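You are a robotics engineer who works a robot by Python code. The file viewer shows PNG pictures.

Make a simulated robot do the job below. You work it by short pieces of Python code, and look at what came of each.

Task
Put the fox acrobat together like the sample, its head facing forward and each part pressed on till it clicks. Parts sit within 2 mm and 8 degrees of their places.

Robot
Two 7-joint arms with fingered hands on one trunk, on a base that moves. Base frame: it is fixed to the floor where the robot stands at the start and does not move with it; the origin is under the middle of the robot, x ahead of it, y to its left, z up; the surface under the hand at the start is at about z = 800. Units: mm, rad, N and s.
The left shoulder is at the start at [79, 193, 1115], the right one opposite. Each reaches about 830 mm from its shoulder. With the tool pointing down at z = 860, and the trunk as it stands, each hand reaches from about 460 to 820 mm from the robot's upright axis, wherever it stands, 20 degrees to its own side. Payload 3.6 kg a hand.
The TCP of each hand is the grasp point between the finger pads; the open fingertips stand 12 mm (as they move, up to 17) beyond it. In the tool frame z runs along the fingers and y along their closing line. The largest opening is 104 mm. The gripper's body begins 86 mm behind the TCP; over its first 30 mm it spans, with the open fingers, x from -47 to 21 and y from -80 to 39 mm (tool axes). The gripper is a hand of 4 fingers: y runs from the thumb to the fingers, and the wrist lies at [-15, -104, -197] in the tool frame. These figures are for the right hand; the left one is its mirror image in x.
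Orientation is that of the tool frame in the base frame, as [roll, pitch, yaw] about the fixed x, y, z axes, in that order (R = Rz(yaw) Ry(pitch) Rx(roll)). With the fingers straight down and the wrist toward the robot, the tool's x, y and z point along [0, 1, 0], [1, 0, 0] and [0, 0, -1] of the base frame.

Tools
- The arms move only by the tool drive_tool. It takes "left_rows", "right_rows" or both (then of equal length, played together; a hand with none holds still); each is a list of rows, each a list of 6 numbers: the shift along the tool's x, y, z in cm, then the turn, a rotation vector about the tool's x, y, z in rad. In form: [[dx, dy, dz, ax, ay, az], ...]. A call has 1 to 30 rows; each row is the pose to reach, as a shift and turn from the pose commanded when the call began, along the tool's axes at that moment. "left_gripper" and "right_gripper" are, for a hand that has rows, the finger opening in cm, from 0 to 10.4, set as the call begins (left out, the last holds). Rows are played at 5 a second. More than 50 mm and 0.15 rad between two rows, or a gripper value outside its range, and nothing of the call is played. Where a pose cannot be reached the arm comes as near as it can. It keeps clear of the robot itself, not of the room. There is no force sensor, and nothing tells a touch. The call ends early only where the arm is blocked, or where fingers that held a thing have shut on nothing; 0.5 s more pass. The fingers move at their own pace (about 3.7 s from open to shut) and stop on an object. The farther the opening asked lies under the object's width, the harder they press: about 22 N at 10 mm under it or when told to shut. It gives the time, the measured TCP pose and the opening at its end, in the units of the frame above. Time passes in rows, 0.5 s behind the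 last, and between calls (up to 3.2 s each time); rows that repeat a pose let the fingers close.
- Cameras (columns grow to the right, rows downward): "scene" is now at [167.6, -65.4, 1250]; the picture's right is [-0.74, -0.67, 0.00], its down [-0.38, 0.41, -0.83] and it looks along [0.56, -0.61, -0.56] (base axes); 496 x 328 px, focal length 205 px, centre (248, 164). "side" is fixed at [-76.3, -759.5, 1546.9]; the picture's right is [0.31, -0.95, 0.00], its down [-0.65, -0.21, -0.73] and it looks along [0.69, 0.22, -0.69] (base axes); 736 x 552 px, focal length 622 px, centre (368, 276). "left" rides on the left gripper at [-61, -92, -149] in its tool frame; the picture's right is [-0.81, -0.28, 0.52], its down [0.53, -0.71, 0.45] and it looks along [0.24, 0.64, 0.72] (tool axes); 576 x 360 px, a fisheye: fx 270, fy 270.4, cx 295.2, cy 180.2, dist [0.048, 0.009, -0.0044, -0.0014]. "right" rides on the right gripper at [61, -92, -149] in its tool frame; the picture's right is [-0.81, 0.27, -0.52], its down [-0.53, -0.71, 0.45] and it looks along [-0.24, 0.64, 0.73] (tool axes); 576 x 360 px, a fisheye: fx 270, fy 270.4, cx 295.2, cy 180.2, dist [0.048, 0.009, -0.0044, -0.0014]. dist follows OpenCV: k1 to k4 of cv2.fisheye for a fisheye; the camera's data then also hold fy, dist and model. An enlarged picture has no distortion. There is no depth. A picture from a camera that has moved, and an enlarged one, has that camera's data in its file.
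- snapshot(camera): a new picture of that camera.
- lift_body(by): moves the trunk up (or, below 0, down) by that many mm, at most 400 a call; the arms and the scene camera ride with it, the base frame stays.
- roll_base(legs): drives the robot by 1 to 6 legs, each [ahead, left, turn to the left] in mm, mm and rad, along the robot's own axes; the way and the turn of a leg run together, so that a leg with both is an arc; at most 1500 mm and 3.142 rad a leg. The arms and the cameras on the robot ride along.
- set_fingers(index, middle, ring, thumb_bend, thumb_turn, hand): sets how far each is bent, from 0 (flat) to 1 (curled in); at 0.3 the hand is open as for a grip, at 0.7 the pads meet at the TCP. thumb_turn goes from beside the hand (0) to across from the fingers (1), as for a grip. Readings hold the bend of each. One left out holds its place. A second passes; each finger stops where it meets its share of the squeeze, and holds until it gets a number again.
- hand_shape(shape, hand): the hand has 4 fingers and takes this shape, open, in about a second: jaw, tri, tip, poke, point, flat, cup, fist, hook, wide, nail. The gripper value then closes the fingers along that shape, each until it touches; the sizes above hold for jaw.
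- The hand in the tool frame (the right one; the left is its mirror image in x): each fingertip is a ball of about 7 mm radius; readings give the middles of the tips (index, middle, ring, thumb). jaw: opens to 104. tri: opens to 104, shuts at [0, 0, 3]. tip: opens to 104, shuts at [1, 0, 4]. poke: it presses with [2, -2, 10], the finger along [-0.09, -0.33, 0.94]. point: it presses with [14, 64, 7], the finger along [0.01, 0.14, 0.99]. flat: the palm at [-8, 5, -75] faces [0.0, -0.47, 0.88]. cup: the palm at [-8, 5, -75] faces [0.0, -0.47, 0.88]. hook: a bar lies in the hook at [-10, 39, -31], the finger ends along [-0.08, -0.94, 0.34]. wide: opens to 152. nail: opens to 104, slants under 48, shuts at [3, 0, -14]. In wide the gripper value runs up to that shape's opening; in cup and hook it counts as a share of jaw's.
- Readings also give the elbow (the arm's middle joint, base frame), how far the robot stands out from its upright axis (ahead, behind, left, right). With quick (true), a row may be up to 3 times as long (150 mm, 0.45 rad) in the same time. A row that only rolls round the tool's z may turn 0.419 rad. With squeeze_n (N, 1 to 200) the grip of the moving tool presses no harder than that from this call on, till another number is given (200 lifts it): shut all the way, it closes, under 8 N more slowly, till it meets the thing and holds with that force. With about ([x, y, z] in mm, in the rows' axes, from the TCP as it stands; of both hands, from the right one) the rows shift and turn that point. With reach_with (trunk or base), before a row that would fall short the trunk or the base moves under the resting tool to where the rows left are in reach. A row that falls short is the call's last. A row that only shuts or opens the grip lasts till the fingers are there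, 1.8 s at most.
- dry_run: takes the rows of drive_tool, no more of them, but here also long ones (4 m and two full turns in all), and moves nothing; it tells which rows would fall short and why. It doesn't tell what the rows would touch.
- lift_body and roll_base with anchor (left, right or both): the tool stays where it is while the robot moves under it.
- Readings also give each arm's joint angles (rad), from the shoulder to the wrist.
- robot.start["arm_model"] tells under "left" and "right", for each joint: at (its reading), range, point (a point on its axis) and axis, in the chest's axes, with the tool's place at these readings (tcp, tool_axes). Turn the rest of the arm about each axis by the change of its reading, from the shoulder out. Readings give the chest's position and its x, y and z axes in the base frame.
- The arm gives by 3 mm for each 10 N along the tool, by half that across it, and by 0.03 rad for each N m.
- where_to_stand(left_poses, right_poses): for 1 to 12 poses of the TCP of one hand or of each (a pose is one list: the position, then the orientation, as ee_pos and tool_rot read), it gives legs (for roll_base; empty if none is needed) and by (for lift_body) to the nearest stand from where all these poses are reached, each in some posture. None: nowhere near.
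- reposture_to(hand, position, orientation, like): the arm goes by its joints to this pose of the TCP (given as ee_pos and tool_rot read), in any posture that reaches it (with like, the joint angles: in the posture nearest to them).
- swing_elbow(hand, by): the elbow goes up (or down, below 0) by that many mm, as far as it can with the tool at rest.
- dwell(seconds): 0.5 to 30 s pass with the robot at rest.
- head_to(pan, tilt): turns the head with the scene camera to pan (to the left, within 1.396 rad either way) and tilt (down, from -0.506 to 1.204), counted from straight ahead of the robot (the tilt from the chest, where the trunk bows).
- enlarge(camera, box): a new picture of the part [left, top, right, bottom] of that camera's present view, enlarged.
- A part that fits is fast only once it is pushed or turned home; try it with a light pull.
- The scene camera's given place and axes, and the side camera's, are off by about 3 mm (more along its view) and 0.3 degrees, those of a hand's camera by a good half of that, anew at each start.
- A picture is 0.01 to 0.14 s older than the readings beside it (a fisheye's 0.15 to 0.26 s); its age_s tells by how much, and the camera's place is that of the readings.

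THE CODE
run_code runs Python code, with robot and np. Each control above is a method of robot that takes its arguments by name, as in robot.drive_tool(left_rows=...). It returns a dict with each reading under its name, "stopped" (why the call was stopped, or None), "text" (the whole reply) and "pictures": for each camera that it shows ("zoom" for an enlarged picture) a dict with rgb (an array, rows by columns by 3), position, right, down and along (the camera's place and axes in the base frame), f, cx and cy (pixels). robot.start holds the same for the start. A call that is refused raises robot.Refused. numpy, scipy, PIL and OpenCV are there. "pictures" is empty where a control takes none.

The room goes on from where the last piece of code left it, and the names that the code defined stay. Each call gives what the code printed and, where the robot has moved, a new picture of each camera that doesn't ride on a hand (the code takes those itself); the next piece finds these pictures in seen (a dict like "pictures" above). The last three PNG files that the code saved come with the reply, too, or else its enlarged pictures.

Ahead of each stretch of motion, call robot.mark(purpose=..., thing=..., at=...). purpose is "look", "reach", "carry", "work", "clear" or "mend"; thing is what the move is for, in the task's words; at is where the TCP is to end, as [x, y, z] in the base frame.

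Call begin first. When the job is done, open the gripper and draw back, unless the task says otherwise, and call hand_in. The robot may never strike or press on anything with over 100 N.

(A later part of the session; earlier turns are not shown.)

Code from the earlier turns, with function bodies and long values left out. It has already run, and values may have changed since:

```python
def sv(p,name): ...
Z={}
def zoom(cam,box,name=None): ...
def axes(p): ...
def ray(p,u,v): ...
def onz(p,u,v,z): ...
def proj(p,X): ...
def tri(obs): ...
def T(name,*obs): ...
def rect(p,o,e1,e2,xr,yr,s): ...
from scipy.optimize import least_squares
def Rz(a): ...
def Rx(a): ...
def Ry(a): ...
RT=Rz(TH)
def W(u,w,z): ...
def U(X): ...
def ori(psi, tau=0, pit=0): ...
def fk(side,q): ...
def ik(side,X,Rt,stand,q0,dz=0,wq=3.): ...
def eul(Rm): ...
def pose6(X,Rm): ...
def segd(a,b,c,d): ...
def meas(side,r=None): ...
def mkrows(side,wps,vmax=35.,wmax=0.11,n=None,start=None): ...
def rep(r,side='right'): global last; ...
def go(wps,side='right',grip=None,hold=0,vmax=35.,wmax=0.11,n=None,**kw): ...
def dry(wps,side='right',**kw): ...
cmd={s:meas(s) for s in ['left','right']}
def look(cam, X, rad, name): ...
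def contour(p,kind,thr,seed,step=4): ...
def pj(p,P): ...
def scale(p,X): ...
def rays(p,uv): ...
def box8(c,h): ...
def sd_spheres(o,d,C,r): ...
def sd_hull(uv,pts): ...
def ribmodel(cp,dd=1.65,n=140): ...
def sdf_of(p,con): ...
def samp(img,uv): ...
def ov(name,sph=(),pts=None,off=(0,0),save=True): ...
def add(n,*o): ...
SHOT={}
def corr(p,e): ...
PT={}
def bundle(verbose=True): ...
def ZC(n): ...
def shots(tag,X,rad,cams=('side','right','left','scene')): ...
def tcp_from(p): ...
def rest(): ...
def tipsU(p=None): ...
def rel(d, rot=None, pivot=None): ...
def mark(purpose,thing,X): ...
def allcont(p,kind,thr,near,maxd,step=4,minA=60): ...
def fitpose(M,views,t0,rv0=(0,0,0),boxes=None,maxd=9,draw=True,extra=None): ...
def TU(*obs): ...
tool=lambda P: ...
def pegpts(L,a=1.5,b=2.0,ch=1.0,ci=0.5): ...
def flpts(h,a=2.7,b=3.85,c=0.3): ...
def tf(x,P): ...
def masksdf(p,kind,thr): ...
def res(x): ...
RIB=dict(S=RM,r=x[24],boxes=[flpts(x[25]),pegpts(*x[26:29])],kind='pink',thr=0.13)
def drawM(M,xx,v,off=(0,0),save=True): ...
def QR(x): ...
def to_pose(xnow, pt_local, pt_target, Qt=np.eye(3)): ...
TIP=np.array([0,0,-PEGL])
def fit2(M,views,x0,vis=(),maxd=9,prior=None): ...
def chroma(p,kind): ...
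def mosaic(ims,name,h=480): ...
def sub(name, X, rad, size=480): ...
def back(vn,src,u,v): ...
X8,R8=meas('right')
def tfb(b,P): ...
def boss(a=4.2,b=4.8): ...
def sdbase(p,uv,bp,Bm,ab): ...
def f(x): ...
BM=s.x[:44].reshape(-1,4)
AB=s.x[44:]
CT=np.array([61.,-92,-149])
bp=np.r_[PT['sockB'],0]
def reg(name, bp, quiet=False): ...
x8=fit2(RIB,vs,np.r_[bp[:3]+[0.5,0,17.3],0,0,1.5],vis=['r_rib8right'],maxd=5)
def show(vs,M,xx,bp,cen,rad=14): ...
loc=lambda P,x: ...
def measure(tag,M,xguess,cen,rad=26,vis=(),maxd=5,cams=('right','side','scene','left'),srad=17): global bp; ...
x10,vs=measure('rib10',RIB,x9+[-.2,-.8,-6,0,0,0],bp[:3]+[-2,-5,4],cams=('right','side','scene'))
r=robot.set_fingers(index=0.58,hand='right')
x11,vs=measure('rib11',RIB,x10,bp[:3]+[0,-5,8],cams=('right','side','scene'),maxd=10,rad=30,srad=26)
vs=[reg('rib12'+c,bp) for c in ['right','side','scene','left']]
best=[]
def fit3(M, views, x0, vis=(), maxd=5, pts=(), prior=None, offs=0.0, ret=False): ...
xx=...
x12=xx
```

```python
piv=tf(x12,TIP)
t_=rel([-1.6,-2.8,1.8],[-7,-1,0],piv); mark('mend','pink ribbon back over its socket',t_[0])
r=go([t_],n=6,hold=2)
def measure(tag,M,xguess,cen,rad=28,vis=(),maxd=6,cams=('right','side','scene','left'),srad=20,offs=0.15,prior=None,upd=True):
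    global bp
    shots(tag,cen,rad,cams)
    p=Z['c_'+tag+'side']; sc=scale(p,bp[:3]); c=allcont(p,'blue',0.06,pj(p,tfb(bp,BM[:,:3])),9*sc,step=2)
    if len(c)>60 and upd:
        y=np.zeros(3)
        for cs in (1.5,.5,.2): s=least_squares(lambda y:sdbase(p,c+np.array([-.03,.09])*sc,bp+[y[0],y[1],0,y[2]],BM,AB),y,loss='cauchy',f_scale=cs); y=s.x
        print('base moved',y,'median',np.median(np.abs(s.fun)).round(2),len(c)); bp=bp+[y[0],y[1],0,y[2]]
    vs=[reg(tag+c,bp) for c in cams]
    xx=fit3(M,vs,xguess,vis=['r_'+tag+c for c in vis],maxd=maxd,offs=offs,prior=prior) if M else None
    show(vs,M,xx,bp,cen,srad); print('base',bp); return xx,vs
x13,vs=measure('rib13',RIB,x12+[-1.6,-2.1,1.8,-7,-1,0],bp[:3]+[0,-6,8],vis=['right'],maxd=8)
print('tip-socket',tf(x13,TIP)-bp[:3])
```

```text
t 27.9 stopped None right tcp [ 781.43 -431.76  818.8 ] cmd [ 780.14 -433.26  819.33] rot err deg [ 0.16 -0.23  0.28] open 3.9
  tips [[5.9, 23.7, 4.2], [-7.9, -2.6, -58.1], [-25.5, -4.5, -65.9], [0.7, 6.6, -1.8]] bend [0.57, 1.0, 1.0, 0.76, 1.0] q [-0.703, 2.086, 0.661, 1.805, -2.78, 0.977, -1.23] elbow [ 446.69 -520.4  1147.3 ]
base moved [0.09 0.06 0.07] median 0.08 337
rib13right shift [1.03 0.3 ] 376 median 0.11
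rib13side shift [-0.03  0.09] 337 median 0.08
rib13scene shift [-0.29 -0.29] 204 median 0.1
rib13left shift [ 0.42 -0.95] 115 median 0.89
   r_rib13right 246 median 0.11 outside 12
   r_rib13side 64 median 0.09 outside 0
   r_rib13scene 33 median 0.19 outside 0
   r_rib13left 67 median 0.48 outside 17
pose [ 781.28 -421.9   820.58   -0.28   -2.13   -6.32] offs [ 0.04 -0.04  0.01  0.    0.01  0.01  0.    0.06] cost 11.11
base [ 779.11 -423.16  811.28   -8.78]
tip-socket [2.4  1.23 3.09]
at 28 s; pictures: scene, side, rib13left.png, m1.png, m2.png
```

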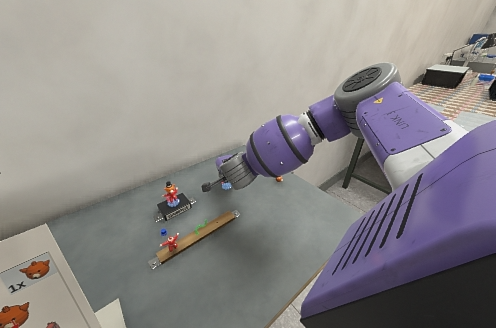

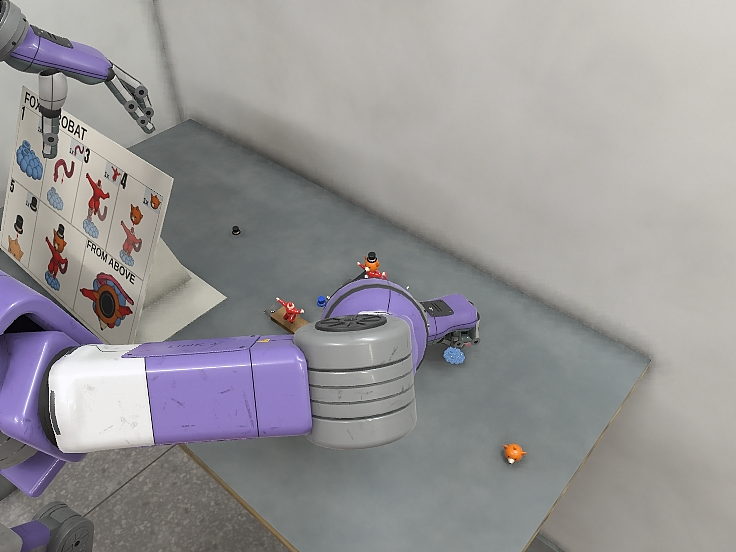

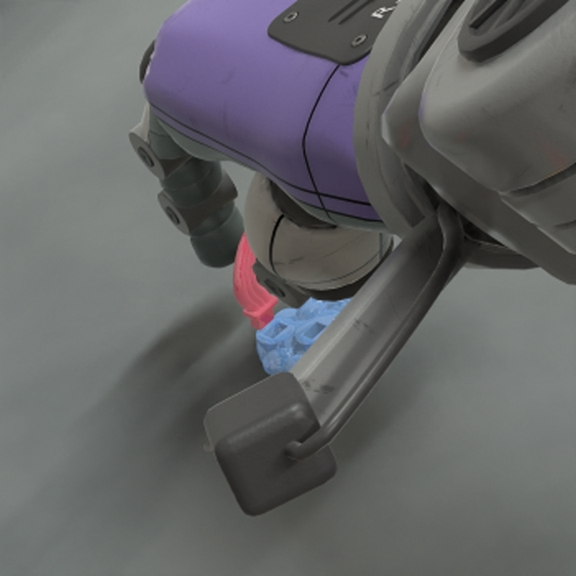

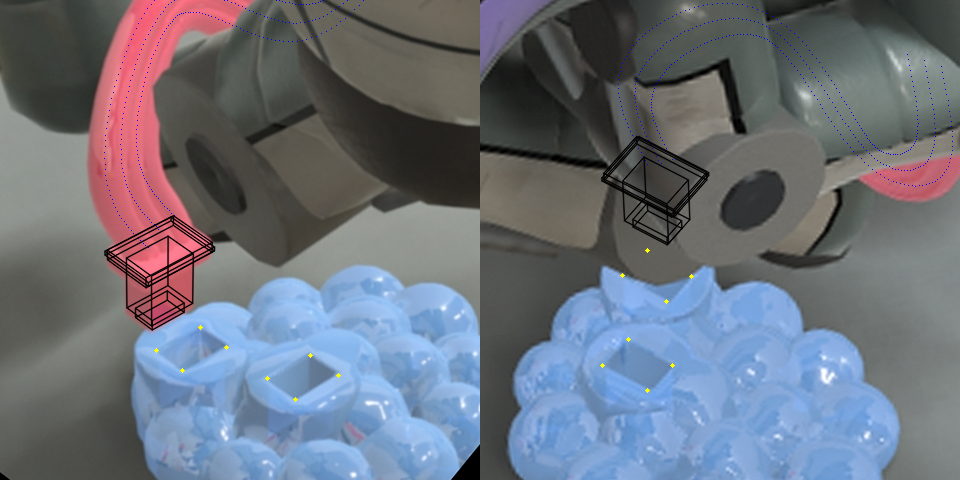

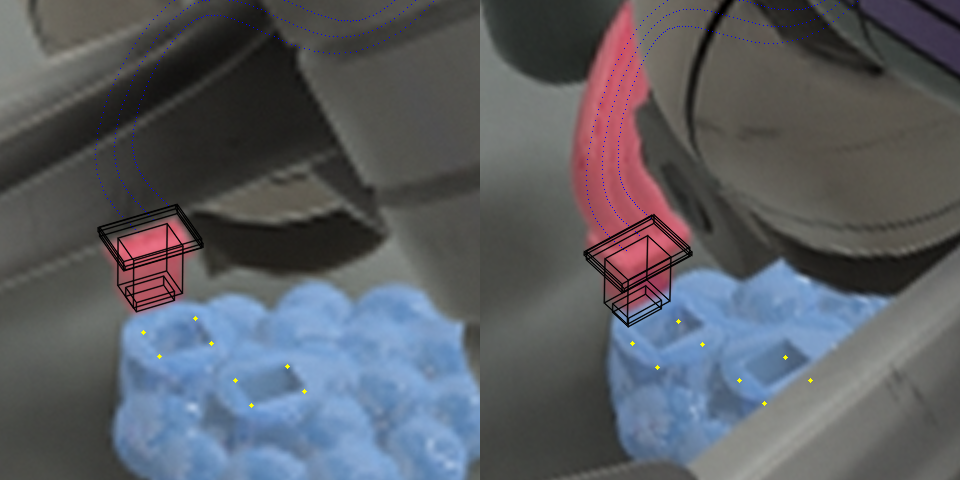

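```python
def reg(name,bp,quiet=False):
    p=dict(Z['c_'+name]); sc=scale(p,bp[:3]); c=allcont(p,'blue',0.06,pj(p,tfb(bp,BM[:,:3])),8*sc,step=2)
    x0=np.array({'left':[.5,.3],'scene':[-.2,-.2],'side':[-.03,.09],'right':[1.1,.4]}[SHOT[name][0]]); x=x0; med=-1
    if len(c)>20:
        R_=3 if SHOT[name][0]=='right' else 0.9
        g=np.arange(-R_,R_+.01,0.3); G=[x0+[a,b] for a in g for b in g]
        x=max(G,key=lambda x:np.exp(-(sdbase(p,c[::2]+x*sc,bp,BM,AB)/.3)**2).sum())
        ok=np.abs(sdbase(p,c+x*sc,bp,BM,AB))<0.5
        s=least_squares(lambda y:np.r_[sdbase(p,c[ok]+y*sc,bp,BM,AB),0.3*(y-x)],x,loss='cauchy',f_scale=.2); x=s.x; med=ok.mean().round(2)
    p['cx']-=x[0]*sc; p['cy']-=x[1]*sc; Z['r_'+name]=p
    if not quiet: print(name,'shift',x,len(c),'inliers',med)
    return 'r_'+name
vs=[reg('rib13'+c,bp) for c in ['right','side','scene','left']]
x13=fit3(RIB,vs,x13,vis=['r_rib13right','r_rib13left'],maxd=4,offs=0.15); d=tf(x13,TIP)-bp[:3]; print(d)
t_=rel([-d[0],-d[1],1.2-d[2]]); mark('mend','pink ribbon back over its socket',t_[0])
r=go([t_],n=4,hold=2)
x14,vs=measure('rib14',RIB,x13+[-d[0],-d[1],1.2-d[2],0,0,0],bp[:3]+[0,-6,8],vis=['right'],maxd=5)
print('tip-socket',tf(x14,TIP)-bp[:3])
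```

```text
rib13right shift [1.02 0.3 ] 376 inliers 0.98
rib13side shift [-0.03  0.09] 337 inliers 0.88
rib13scene shift [-0.3  -0.28] 204 inliers 0.88
rib13left shift [0.79 0.59] 115 inliers 0.34
   r_rib13right 246 median 0.13 outside 10
   r_rib13side 64 median 0.07 outside 0
   r_rib13scene 33 median 0.24 outside 0
   r_rib13left 67 median 0.17 outside 4
pose [ 781.1  -421.8   820.57   -0.24   -2.63   -5.61] offs [ 0.04  0.06  0.   -0.01  0.01  0.01 -0.07 -0.  ] cost 9.59
[2.28 1.32 3.09]
t 29.2 stopped None right tcp [ 778.24 -432.43  818.3 ] cmd [ 777.86 -434.59  817.44] rot err deg [ 0.19 -0.31  0.45] open 3.9
  tips [[5.9, 23.7, 4.2], [-7.9, -2.6, -58.1], [-25.5, -4.5, -65.9], [0.7, 6.6, -1.8]] bend [0.57, 1.0, 1.0, 0.76, 1.0] q [-0.703, 2.08, 0.658, 1.81, -2.787, 0.977, -1.227] elbow [ 448.1  -522.74 1145.5 ]
base moved [-0.07 -0.03  0.01] median 0.1 322
rib14right shift [1.24 1.89] 405 inliers 0.9
rib14side shift [-0.03  0.12] 322 inliers 0.78
rib14scene shift [-0.2  -0.21] 207 inliers 0.86
rib14left shift [1.17 0.15] 136 inliers 0.27
   r_rib14right 247 median 0.14 outside 11
   r_rib14side 63 median 0.11 outside 0
   r_rib14scene 30 median 0.34 outside 0
   r_rib14left 69 median 0.17 outside 6
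pose [ 779.12 -423.31  819.2    -0.85   -2.98   -5.7 ] offs [ 0.05  0.03  0.    0.    0.02  0.01 -0.06  0.02] cost 8.84
base [ 779.04 -423.19  811.28   -8.77]
tip-socket [ 0.4  -0.23  1.72]
at 29 s; pictures: scene, side, rib14left.png, m1.png, m2.png
```

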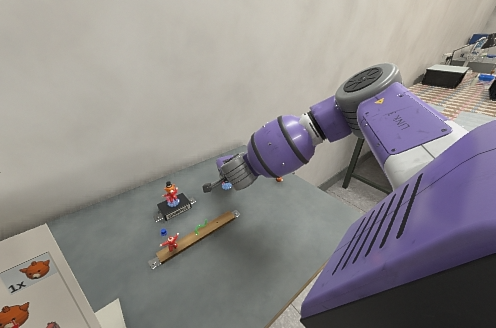

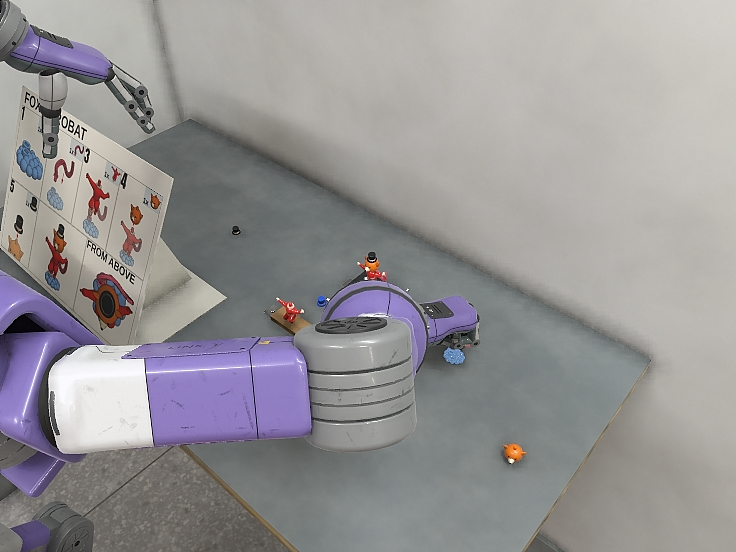

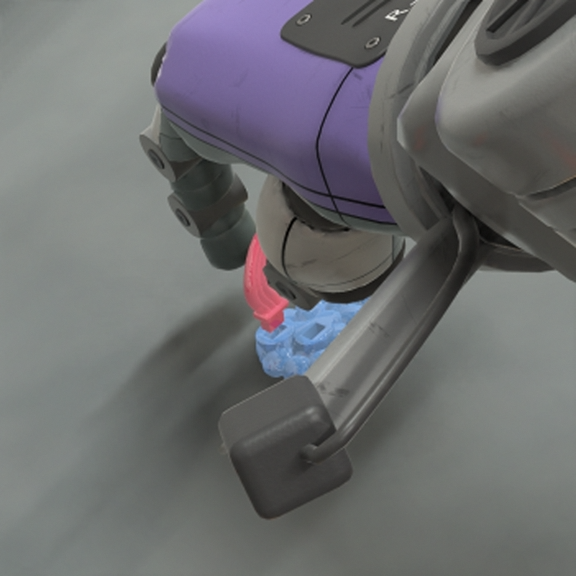

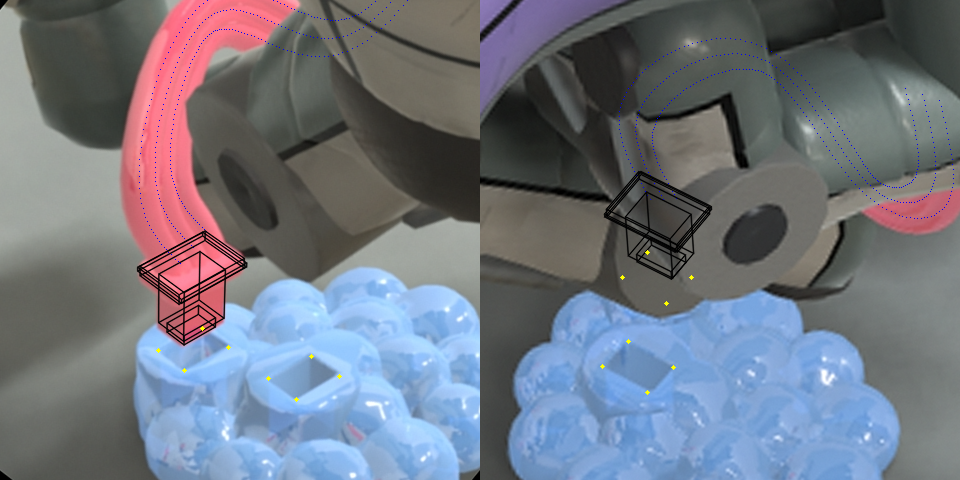

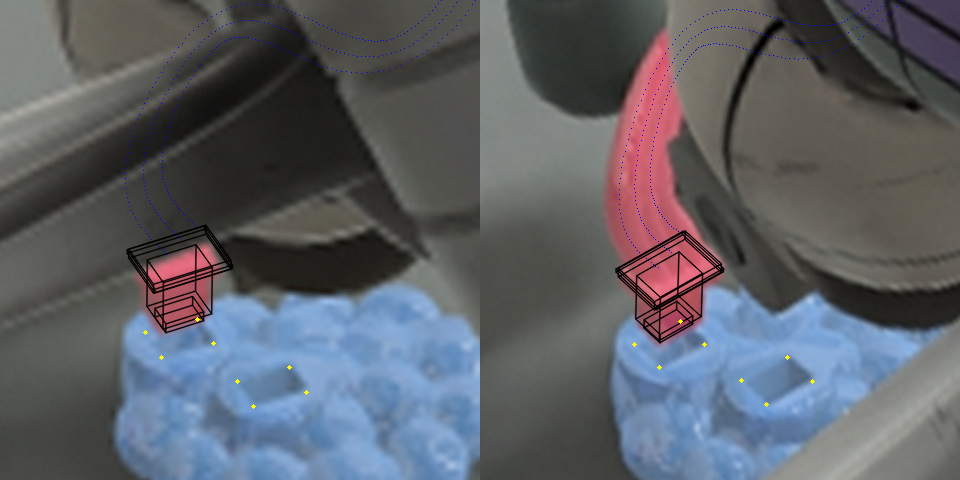

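```python
w_=[rel([-0.3,0.2,-1.0]),rel([-0.25,0.2,-5.3])]; mark('work','pink ribbon into the cloud base',w_[-1][0])
r=go(w_,vmax=1.5,hold=2)
x15,vs=measure('rib15',RIB,x14+[-.25,.2,-5.3,0,0,0],bp[:3]+[0,-6,6],maxd=6)
print('tip-socket',tf(x15,TIP)-bp[:3])
```

```text
t 30.9 stopped None right tcp [ 778.97 -433.65  812.2 ] cmd [ 777.61 -434.39  812.14] rot err deg [ 0.23 -0.2   0.27] open 3.4
  tips [[5.9, 23.7, 4.2], [-7.9, -2.6, -58.1], [-25.5, -4.5, -65.9], [1.1, 7.4, -2.8]] bend [0.57, 1.0, 1.0, 0.76, 1.0] q [-0.721, 2.087, 0.658, 1.799, -2.801, 0.974, -1.21] elbow [ 449.36 -525.25 1144.  ]
base moved [-0.47  0.53  0.26] median 0.11 342
rib15right shift [1.55 0.11] 404 inliers 0.73
rib15side shift [-0.03  0.09] 342 inliers 0.71
rib15scene shift [-0.15 -0.23] 196 inliers 0.58
rib15left shift [0.98 0.24] 145 inliers 0.46
   r_rib15right 235 median 0.14 outside 12
   r_rib15side 59 median 0.11 outside 0
   r_rib15scene 20 median 1.11 outside 0
   r_rib15left 65 median 0.18 outside 3
pose [ 779.26 -423.91  813.67   -1.66   -2.84   -5.69] offs [ 0.03  0.01  0.    0.01 -0.    0.   -0.03  0.01] cost 8.82
base [ 778.56 -422.67  811.28   -8.51]
tip-socket [ 0.99 -1.43 -3.82]
at 31 s; pictures: scene, side, rib15left.png, m1.png, m2.png
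```

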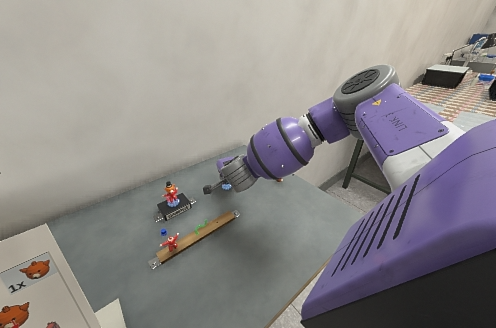

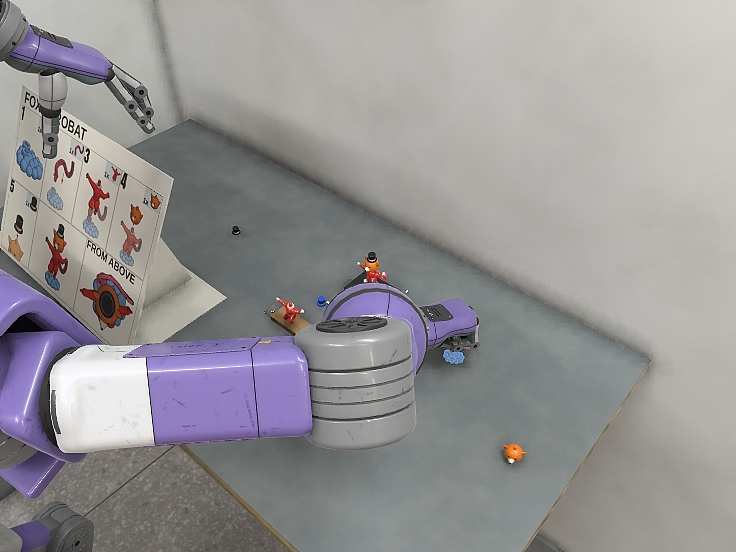

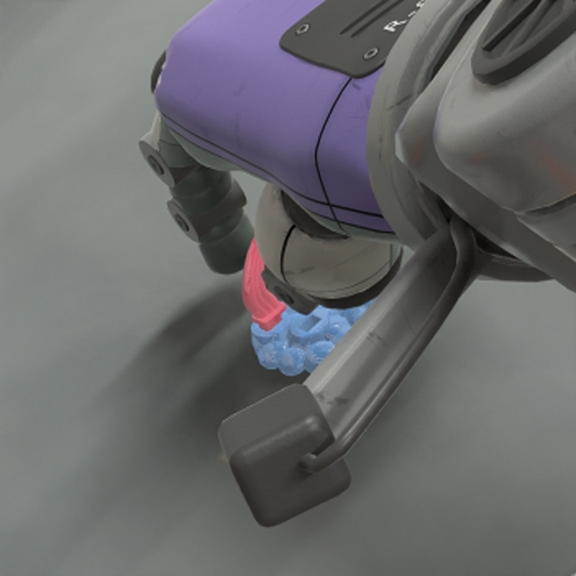

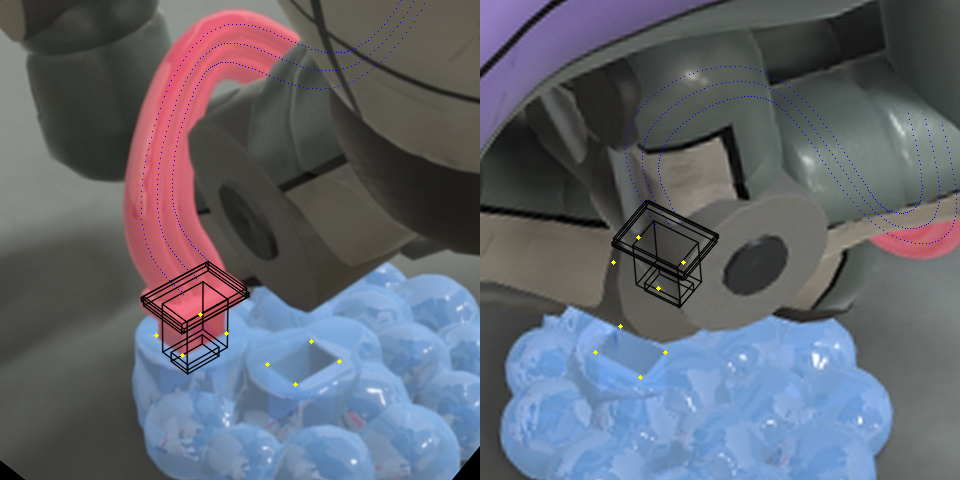

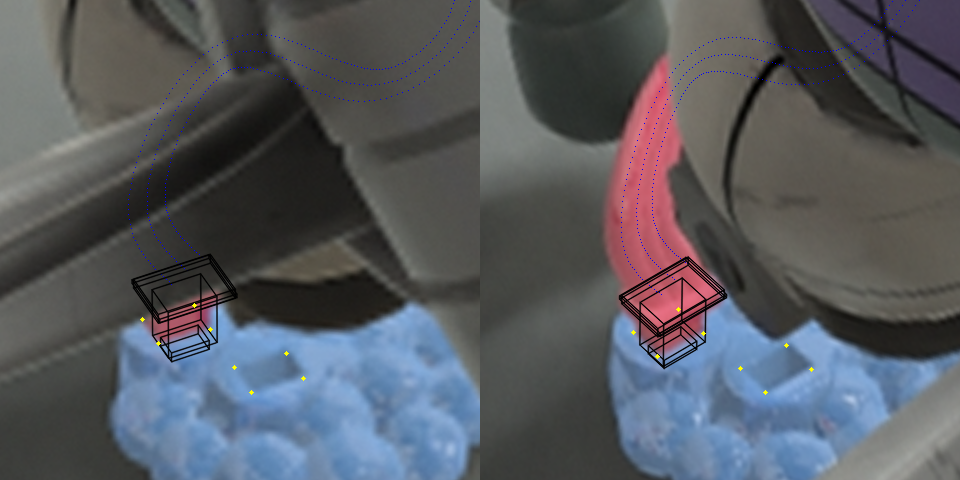

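```python
def basefit(name,bp):
    p=Z['c_'+name]; sc=scale(p,bp[:3]); c=allcont(p,'blue',0.06,pj(p,tfb(bp,BM[:,:3])),12*sc,step=2)+np.array([-.03,.09])*sc
    if len(c)<60: return bp
    F=lambda y,c:sdbase(p,c,bp+[y[0],y[1],0,y[2]],BM,AB); best=None
    for y0,sched in [((0,0,0),(.2,))]+[((a,b,0),(1.5,.5,.2)) for a in(-3,0,3) for b in(-3,0,3)]:
        y=np.array(y0,float)
        for cs in sched: y=least_squares(lambda y:(lambda e:np.sign(e)*cs*np.sqrt(1-np.exp(-(e/cs/1.5)**2)))(F(y,c)),y).x
        sco=np.exp(-(F(y,c)/.25)**2).sum()
        if best is None or sco>best[0]: best=(sco,y)
    y=best[1]; print('base moved',y,'score',round(best[0]),len(c)); return bp+[y[0],y[1],0,y[2]]
def measure(tag,M,xguess,cen,rad=28,vis=(),maxd=6,cams=('right','side','scene','left'),srad=20,offs=0.15,prior=None,upd=True):
    global bp
    shots(tag,cen,rad,cams)
    if upd: bp=basefit(tag+'side',bp)
    vs=[reg(tag+c,bp) for c in cams]
    xx=fit3(M,vs,xguess,vis=['r_'+tag+c for c in vis],maxd=maxd,offs=offs,prior=prior) if M else None
    show(vs,M,xx,bp,cen,srad); print('base',bp); return xx,vs
bp=basefit('rib15side',bp); vs=[reg('rib15'+c,bp) for c in ['right','side','scene','left']]
x15=fit3(RIB,vs,x15,offs=.15); print(tf(x15,TIP)-bp[:3],bp)
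t_=rel([-4.8,1.0,0.5]); mark('mend','thumb out from under the pink ribbon',t_[0])
r=robot.set_fingers(index=0.47,hand='right'); rep(r)
r=go([rel([-0.5,0.1,0.5]),t_],n=6,hold=2)
x16,vs=measure('rib16',RIB,x15+[-.3,0,0,0,-8,0],bp[:3]+[0,-6,8],maxd=8)
print('tip-socket',tf(x16,TIP)-bp[:3])
```

```text
base moved [0.01 0.01 0.02] score 201 342
rib15right shift [1.55 0.1 ] 404 inliers 0.73
rib15side shift [-0.03  0.09] 342 inliers 0.7
rib15scene shift [-0.15 -0.23] 196 inliers 0.58
rib15left shift [0.97 0.23] 145 inliers 0.46
   r_rib15right 235 median 0.14 outside 12
   r_rib15side 59 median 0.11 outside 0
   r_rib15scene 20 median 1.11 outside 0
   r_rib15left 65 median 0.18 outside 3
pose [ 779.27 -423.91  813.67   -1.66   -2.84   -5.7 ] offs [ 0.03  0.01  0.    0.01 -0.    0.   -0.03  0.01] cost 8.83
[ 0.99 -1.44 -3.82] [ 778.57 -422.66  811.28   -8.49]
t 31.8 stopped None right tcp [ 778.83 -433.59  812.1 ] cmd [ 777.61 -434.39  812.14] rot err deg [ 0.23 -0.2   0.27] open 15.2
  tips [[6.4, 36.4, 3.4], [-7.9, -2.6, -58.1], [-25.5, -4.5, -65.9], [1.1, 7.4, -2.8]] bend [0.47, 1.0, 1.0, 0.76, 1.0] q [-0.721, 2.087, 0.658, 1.801, -2.801, 0.974, -1.21] elbow [ 449.36 -525.25 1144.  ]
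t 33.5 stopped None right tcp [ 774.  -431.6  813.1] cmd [ 772.81 -433.39  812.64] rot err deg [ 0.27 -0.1   0.26] open 15.6
  tips [[5.8, 36.9, 4.3], [-7.9, -2.6, -58.1], [-25.5, -4.5, -65.9], [1.1, 7.4, -2.8]] bend [0.47, 1.0, 1.0, 0.76, 1.0] q [-0.716, 2.066, 0.667, 1.829, -2.805, 0.993, -1.222] elbow [ 445.24 -523.17 1140.3 ]
base moved [-5.33  0.69 -0.34] score 141 273
rib16right shift [1.29 0.39] 330 inliers 0.65
rib16side shift [-0.03  0.09] 273 inliers 0.62
rib16scene shift [-0.1  -0.27] 198 inliers 0.57
rib16left shift [0.89 0.81] 162 inliers 0.44
   r_rib16right 241 median 0.16 outside 11
   r_rib16side 58 median 0.12 outside 0
   r_rib16scene 16 median 1.39 outside 0
   r_rib16left 67 median 0.2 outside 3
pose [ 773.65 -422.92  814.2    -0.96   -3.68   -5.49] offs [ 0.04  0.02 -0.    0.01 -0.    0.   -0.04  0.02] cost 8.77
base [ 773.25 -421.97  811.28   -8.82]
tip-socket [ 0.8  -1.07 -3.28]
at 34 s; pictures: scene, side, rib16left.png, m1.png, m2.png
```

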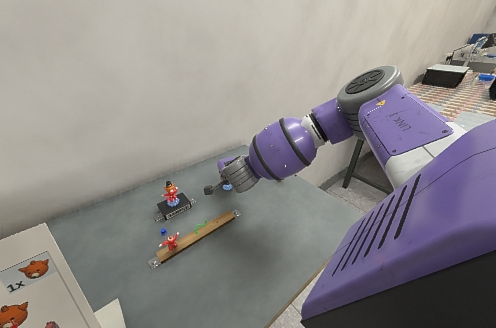

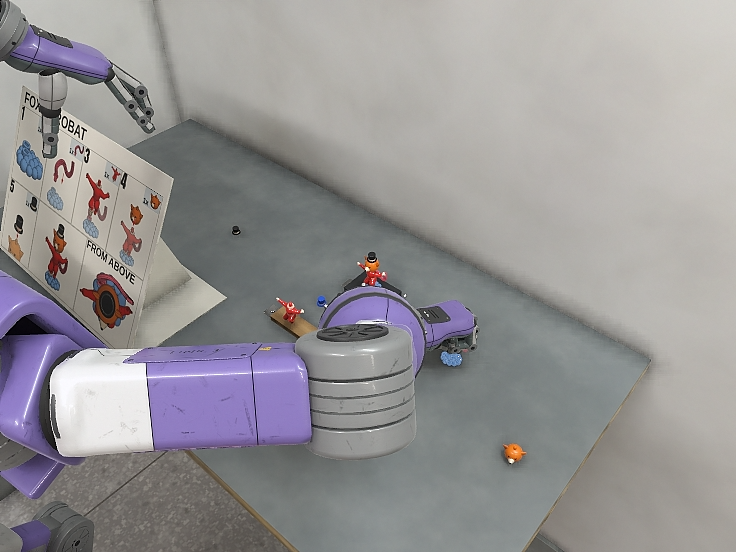

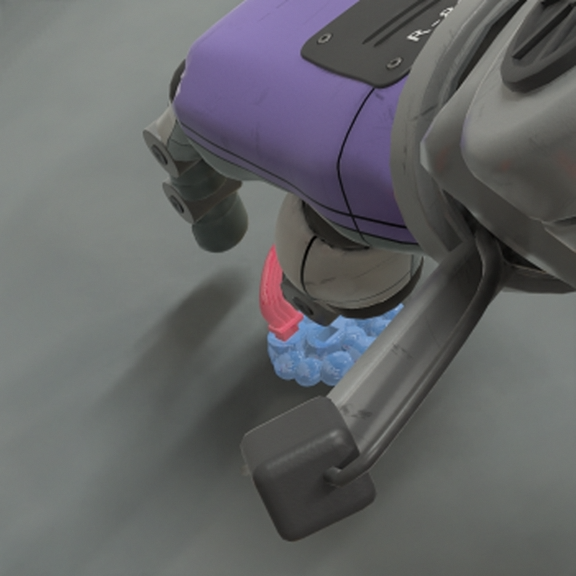

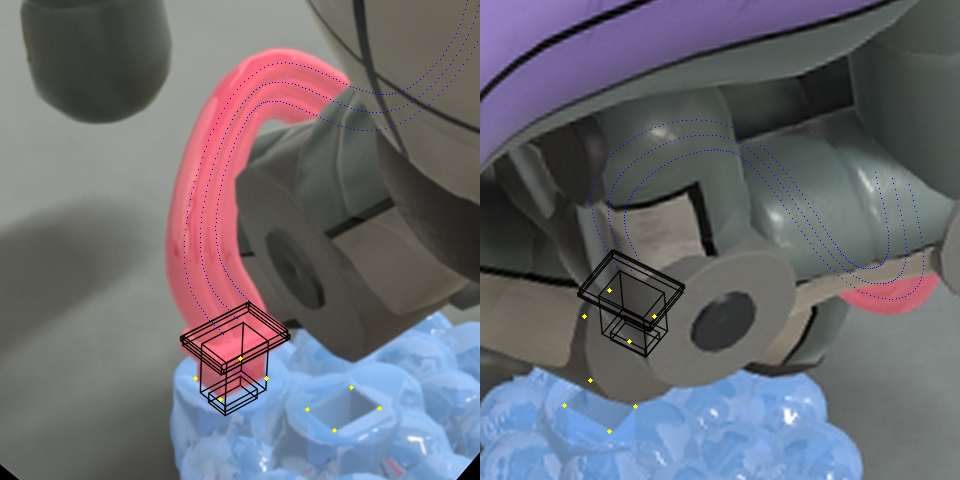

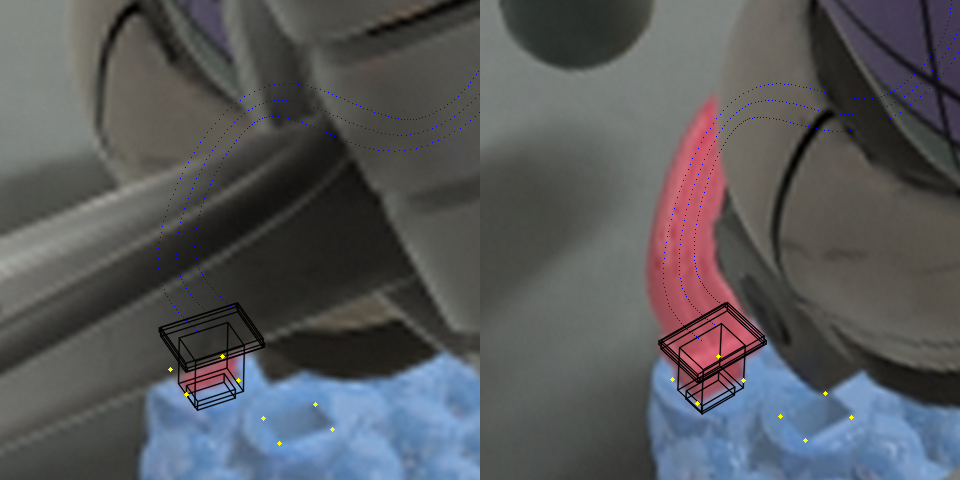

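```python
DEF={'left':[.55,.3],'scene':[-.2,-.2],'side':[-.03,.09],'right':[1.3,.5]}
def sdbase6(p,uv,x):
    o,d=rays(p,uv); return np.minimum(sd_spheres(o,d,tf(x,BM[:,:3]),BM[:,3]),sd_hull(uv,pj(p,tf(x,boss(*AB))))/scale(p,x[:3]))
def base6(tag,x0,cams=('right','side','scene','left')):
    C={}
    for c in cams:
        p=Z['c_'+tag+c]; C[c]=allcont(p,'blue',0.06,pj(p,tf(x0,BM[:,:3])),9*scale(p,x0[:3]),step=2)
    x=np.r_[x0,np.zeros(2*len(cams))]; wt=np.repeat([{'left':1.5,'scene':6,'side':30,'right':.3}[c] for c in cams],2)
    def f(x,cs,det=False):
        out=[]
        for i,c in enumerate(cams):
            if not len(C[c]): continue
            p=Z['c_'+tag+c]; e=sdbase6(p,C[c]+(DEF[c]+x[6+2*i:8+2*i])*scale(p,x0[:3]),x); out.append(np.sign(e)*cs*np.sqrt(1-np.exp(-(e/cs)**2)))
            if det: print('  ',c,len(e),(np.abs(e)<.3).mean().round(2))
        return np.r_[np.concatenate(out),wt*x[6:]]
    for cs in (2,1,.5,.3): x=least_squares(f,x,args=(cs,)).x
    f(x,.3,True); print('base6',x)
    for i,c in enumerate(cams):
        p=dict(Z['c_'+tag+c]); o=(DEF[c]+x[6+2*i:8+2*i])*scale(p,x0[:3]); p['cx']-=o[0]; p['cy']-=o[1]; Z['r_'+tag+c]=p
    return x[:6],['r_'+tag+c for c in cams]
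b14,_=base6('rib14',np.r_[779.04,-423.19,811.28,0,0,-8.8])
b15,v15=base6('rib15',b14); x15=fit3(RIB,v15,x15,offs=.15); print(loc(tf(x15,TIP),b15))
b16,vs=base6('rib16',np.r_[bp[:3],0,0,bp[3]]); x16=fit3(RIB,vs,x16,offs=.15); print(loc(tf(x16,TIP),b16))
show(vs,None,x16,bp,b16[:3]+[-3,-8,4],26)
```

```text
right 420 0.9
   side 322 0.75
   scene 211 0.84
   left 142 0.27
base6 [ 779.1  -423.17  811.29   -0.4    -0.37   -9.21   -0.07    1.35    0.     -0.     -0.03   -0.      0.45   -0.14]
   right 404 0.7
   side 342 0.66
   scene 196 0.56
   left 149 0.41
base6 [ 778.6  -422.63  811.31   -0.13   -0.55   -8.61    0.19   -0.43    0.     -0.     -0.01    0.01    0.28   -0.05]
   r_rib15right 235 median 0.14 outside 12
   r_rib15side 59 median 0.1 outside 0
   r_rib15scene 20 median 1.1 outside 0
   r_rib15left 65 median 0.2 outside 2
pose [ 779.34 -423.91  813.58   -1.72   -2.66   -5.86] offs [ 0.02  0.    0.    0.01 -0.    0.   -0.02  0.01] cost 8.76
[ 1.19 -1.31 -3.95]
   right 334 0.63
   side 273 0.58
   scene 198 0.56
   left 166 0.39
base6 [ 773.3  -421.97  811.3    -0.43   -0.49   -9.34   -0.03   -0.14    0.     -0.      0.02   -0.01    0.22    0.45]
   r_rib16right 241 median 0.16 outside 12
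   r_rib16side 58 median 0.1 outside 0
   r_rib16scene 16 median 1.41 outside 0
   r_rib16left 67 median 0.23 outside 2
pose [ 773.74 -422.96  814.15   -1.06   -3.57   -5.71] offs [ 0.04  0.01  0.    0.01 -0.    0.   -0.03  0.02] cost 8.67
[ 0.97 -0.95 -3.36]
at 34 s; pictures: m1.png, m2.png
```

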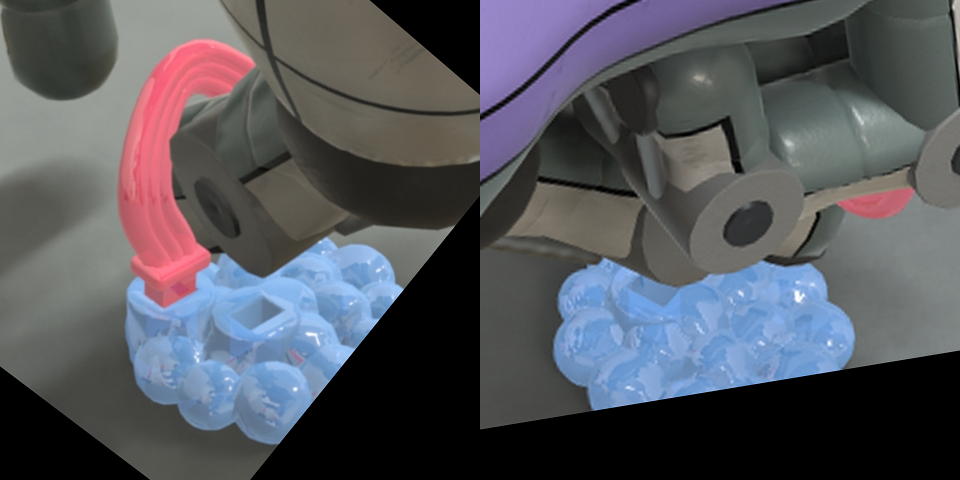

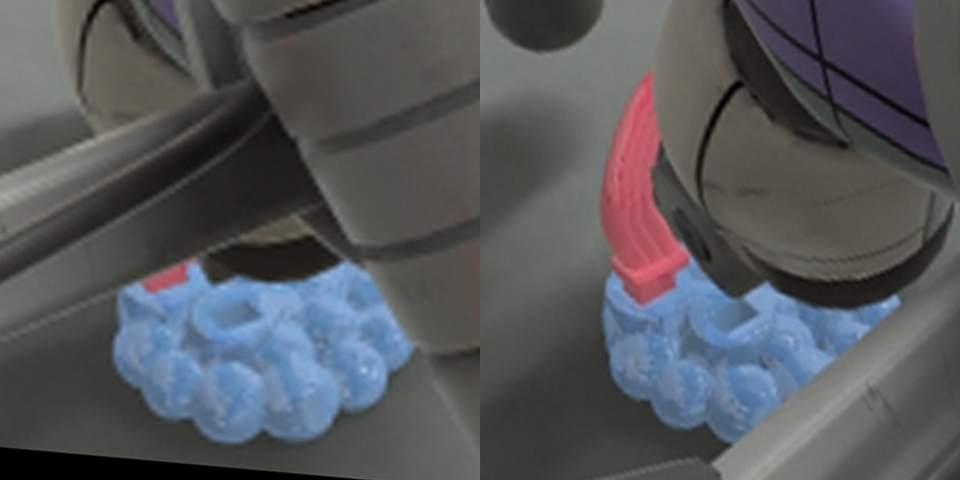

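```python
# thumb end link from the earlier hover (all in that moment's tool frame)
X3,R3=tcp_from(Z['rib3right']); t3=lambda P:(np.asarray(P)@RT.T-X3)@R3
def onplane(name,u,v,P0,n):
    o,d=rays(Z[name],[[u,v]]); d=d[0]; return o+d*((P0-o)@n)/(d@n)
def f(y):
    c=U(X3+R3@y[:3]); a=U(R3@np.array([1,y[4],y[5]])); a/=np.linalg.norm(a)
    o=[(pj(Z['c_rib3side'],c-y[3]*a)-[296,141])/7.4,(pj(Z['c_rib3fix'],c+y[3]*a)-[356,386])/9,(pj(Z['c_rib3scene'],c+y[3]*a)-[228,127])/5]
    return np.r_[np.concatenate(o),y[0]/1.,y[4]*10,y[5]*10]
s=least_squares(f,[0,-20,-6,9,0,0]); print('IP in tool',s.x,s.fun)
P=TU(('c_rib3side',312,316),('c_rib3scene',316,135)); print('nail',t3(P))
# same link in the wedged state (rib8) and now (rib16), in the ribbon's frame
def knuckle(vr,pr,vsd,ps,c0,ax):
    def f(y):
        a=ax+y[3:6]; a=a/np.linalg.norm(a)
        return np.r_[(pj(Z[vr],y[:3]+s.x[3]*a)-pr)/10,(pj(Z[vsd],y[:3]-s.x[3]*a)-ps)/10,8*y[3:6]]
    q=least_squares(f,np.r_[c0,0,0,0]); print(q.fun); return q.x
b8=np.r_[PT['sockB'],0]
sub('r_rib8right',b8[:3]+[0,-8,10],20); sub('r_rib8side',b8[:3]+[0,-8,10],20)
k8=knuckle('v_r_rib8right',(187,108),'v_r_rib8side',(223,95),x8[:3]+[-4,-8,8],U(R8[:,0])); print('knuckle wedged',loc(k8[:3],x8),k8[3:]+U(R8[:,0]))
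X16,R16=meas('right'); print(U(R16.T))
for wv in (-1,-2,-3): 
    P=onplane('v_r_rib16right',220,207,tf(b16,[0,wv,0]),QR(b16)[:,1]); print('left face',loc(P,b16))
for z in (-1,0,1,2):
    print('nail right',loc(U(onz(Z['v_r_rib16side'],347,258,b16[2]+z)),b16),'left',loc(U(onz(Z['v_r_rib16right'],214,251,b16[2]+z)),b16))
```

```text
IP in tool [ -0.57 -23.53 -16.44   7.89  -0.07   0.1 ] [-0.2   0.74  0.24  0.41 -1.18  0.17 -0.57 -0.69  0.98]
[ 639.96 -332.06  855.52] [0.09 0.09]
nail [ -3.73 -23.37   7.6 ]
[-0.29 -0.44 -0.24  0.56 -1.16  0.23 -0.92]
knuckle wedged [-8.23 -3.89 20.25] [ 0.21  0.96 -0.02]
[[ 0.36  0.93 -0.08]
 [ 0.89 -0.32  0.32]
 [ 0.27 -0.18 -0.94]]
left face [-7.38 -1.   14.62]
left face [-6.14 -2.   13.52]
left face [-4.91 -3.   12.42]
nail right [  6.83 -16.52  -1.17] left [ 4.02 -9.3  -1.1 ]
nail right [  6.15 -17.04  -0.17] left [ 2.93 -8.43 -0.08]
nail right [  5.48 -17.56   0.83] left [ 1.84 -7.56  0.93]
nail right [  4.81 -18.08   1.83] left [ 0.76 -6.69  1.95]
at 34 s; pictures: none, as the robot has not moved
```

```python
def pitch(deg,lift,fwd=0,left=0,roll=0,piv=(4.5,-11,17.5)):
    Qb=Rz(np.radians(bp[3])); return rel(Qb@[-fwd,left,lift],Qb@[-roll,deg,0],tfb(bp,piv))
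w_=[pitch(2,0.6),pitch(14,0.9)]
print(robot.dry_run(right_rows=mkrows('right',[pitch(38,2)]))['text'])
mark('mend','thumb out from under the pink ribbon',w_[-1][0])
r=robot.set_fingers(index=0.0,hand='right')
r=go(w_,n=9,hold=3)
x17,vs=measure('rib17',RIB,x16+[-.8,.8,1,0,3,0],bp[:3]+[0,-6,8],maxd=8,srad=23)
print('tip-socket',tf(x17,TIP)-bp[:3])
```

```text
every row is in reach
right fingertips at the last pose, as now bent (base frame): [[568.0, -710.0, 803.0], [555.0, -700.0, 876.0], [547.0, -711.0, 888.0], [547.0, -695.0, 820.0]]
t 37.3 stopped None right tcp [ 770.66 -431.91  814.9 ] cmd [ 769.15 -432.82  814.84] rot err deg [ 0.18 -0.34  0.39] open 80.1
  tips [[12.6, 97.8, -26.9], [-7.9, -2.6, -58.1], [-25.5, -4.5, -65.9], [0.5, 6.4, -2.1]] bend [0.0, 1.0, 1.0, 0.9, 1.0] q [-0.607, 2.145, 0.616, 1.709, -2.349, 0.874, -1.555] elbow [ 458.15 -510.21 1165.5 ]
base moved [-3.97  1.15  1.33] score 190 295
rib17right shift [-0.15  2.07] 434 inliers 0.62
rib17side shift [-0.03  0.1 ] 295 inliers 0.72
rib17scene shift [-0.07 -0.21] 218 inliers 0.83
rib17left shift [0.81 0.18] 182 inliers 0.73
   r_rib17right 224 median 0.14 outside 18
   r_rib17side 120 median 0.12 outside 0
   r_rib17scene 150 median 0.21 outside 0
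   r_rib17left 64 median 0.2 outside 2
pose [ 770.22 -421.64  815.36    0.07    6.28   -5.73] offs [-0.03 -0.04 -0.   -0.03  0.07 -0.01  0.01  0.02] cost 11.86
base [ 769.27 -420.82  811.28   -7.49]
tip-socket [ 0.27 -0.78 -2.1 ]
at 37 s; pictures: scene, side, rib17left.png, m1.png, m2.png
```

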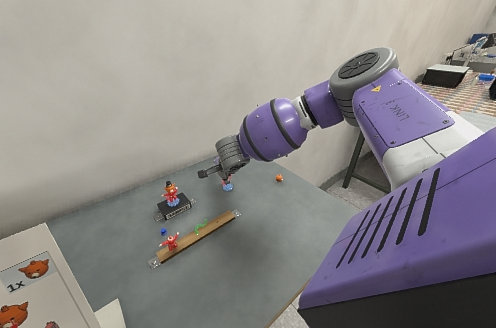

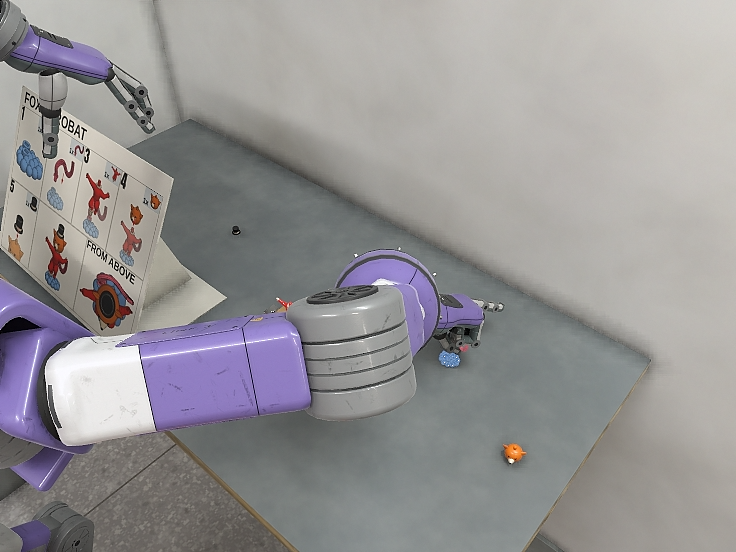

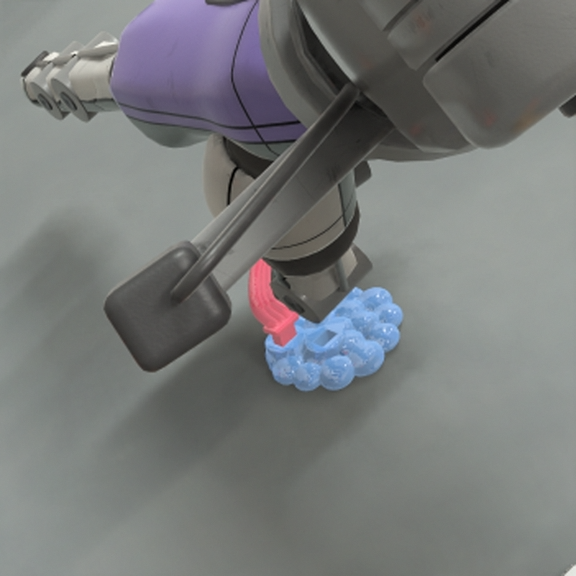

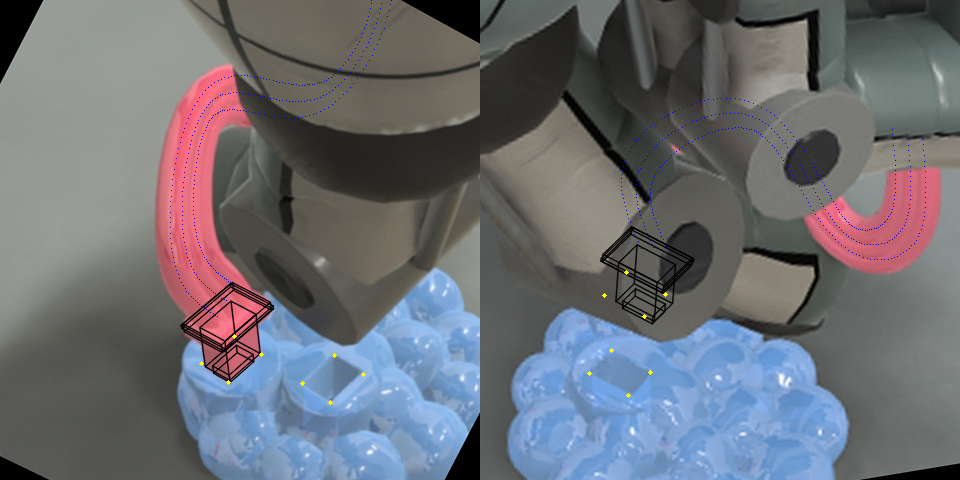

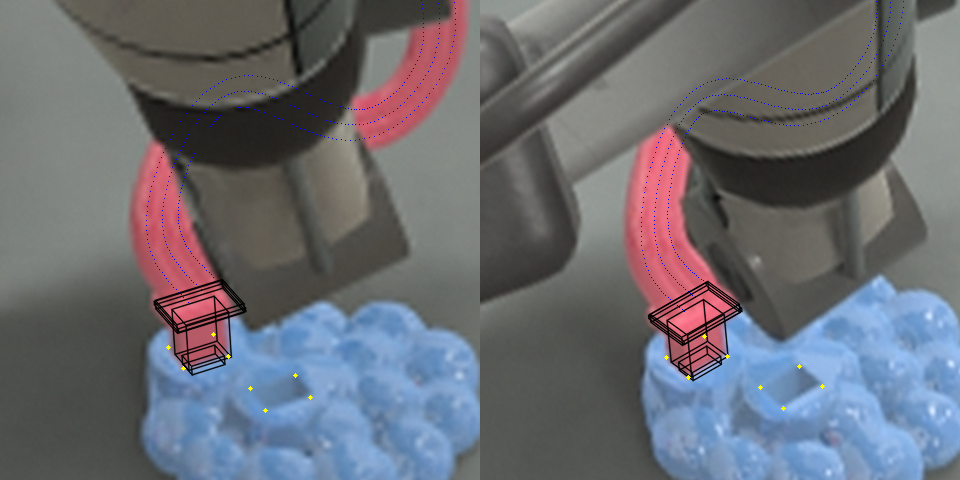

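```python
pv=(5,-10,-1)
w_=[pitch(-3,-1.1,piv=pv),pitch(-22,-1.4,roll=3,piv=pv)]
tx=robot.dry_run(right_rows=mkrows('right',[pitch(-32,-1.4,roll=3,piv=pv)]))['text']; print(tx)
for a in (-22,-32):
    X_,R_=pitch(a,-1.4,roll=3,piv=pv); print(a,'cam',U(X_+R_@CT),'wrist',U(X_+R_@[-15,-104,-197]),'thumb base',U(X_+R_@[10,-58,-75]))
assert 'every row' in tx
mark('mend','pink ribbon deeper into its socket',w_[-1][0])
r=go(w_,n=11,hold=2)
x18,vs=measure('rib18',RIB,x17+[-1,0,-2.5,-3,-14,0],bp[:3]+[0,-6,8],maxd=9,srad=23)
print('tip-socket',tf(x18,TIP)-bp[:3])
```

```text
right hand would fall short: row 5, 6, 7, 8 (row 5: joint 5 at its end (1 is at the shoulder); short by 1.0 mm and 0.105 rad; another posture of the arm reaches the last pose; with reach_with the robot looks for a place from which the rows are in reach)
right fingertips at the last pose, as now bent (base frame): [[597.0, -725.0, 891.0], [512.0, -671.0, 857.0], [496.0, -678.0, 863.0], [546.0, -694.0, 817.0]]
-22 cam [ 655.05 -311.24  896.99] wrist [ 597.52 -365.6   941.26] thumb base [ 693.05 -386.91  851.57]
-32 cam [ 641.09 -309.98  872.79] wrist [ 576.94 -363.67  907.78] thumb base [ 686.52 -386.42  836.38]
Traceback (most recent call last):
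  File "code55", line 7, in <module>
    assert 'every row' in tx
           ^^^^^^^^^^^^^^^^^
AssertionError
at 37 s; pictures: scene, side
```

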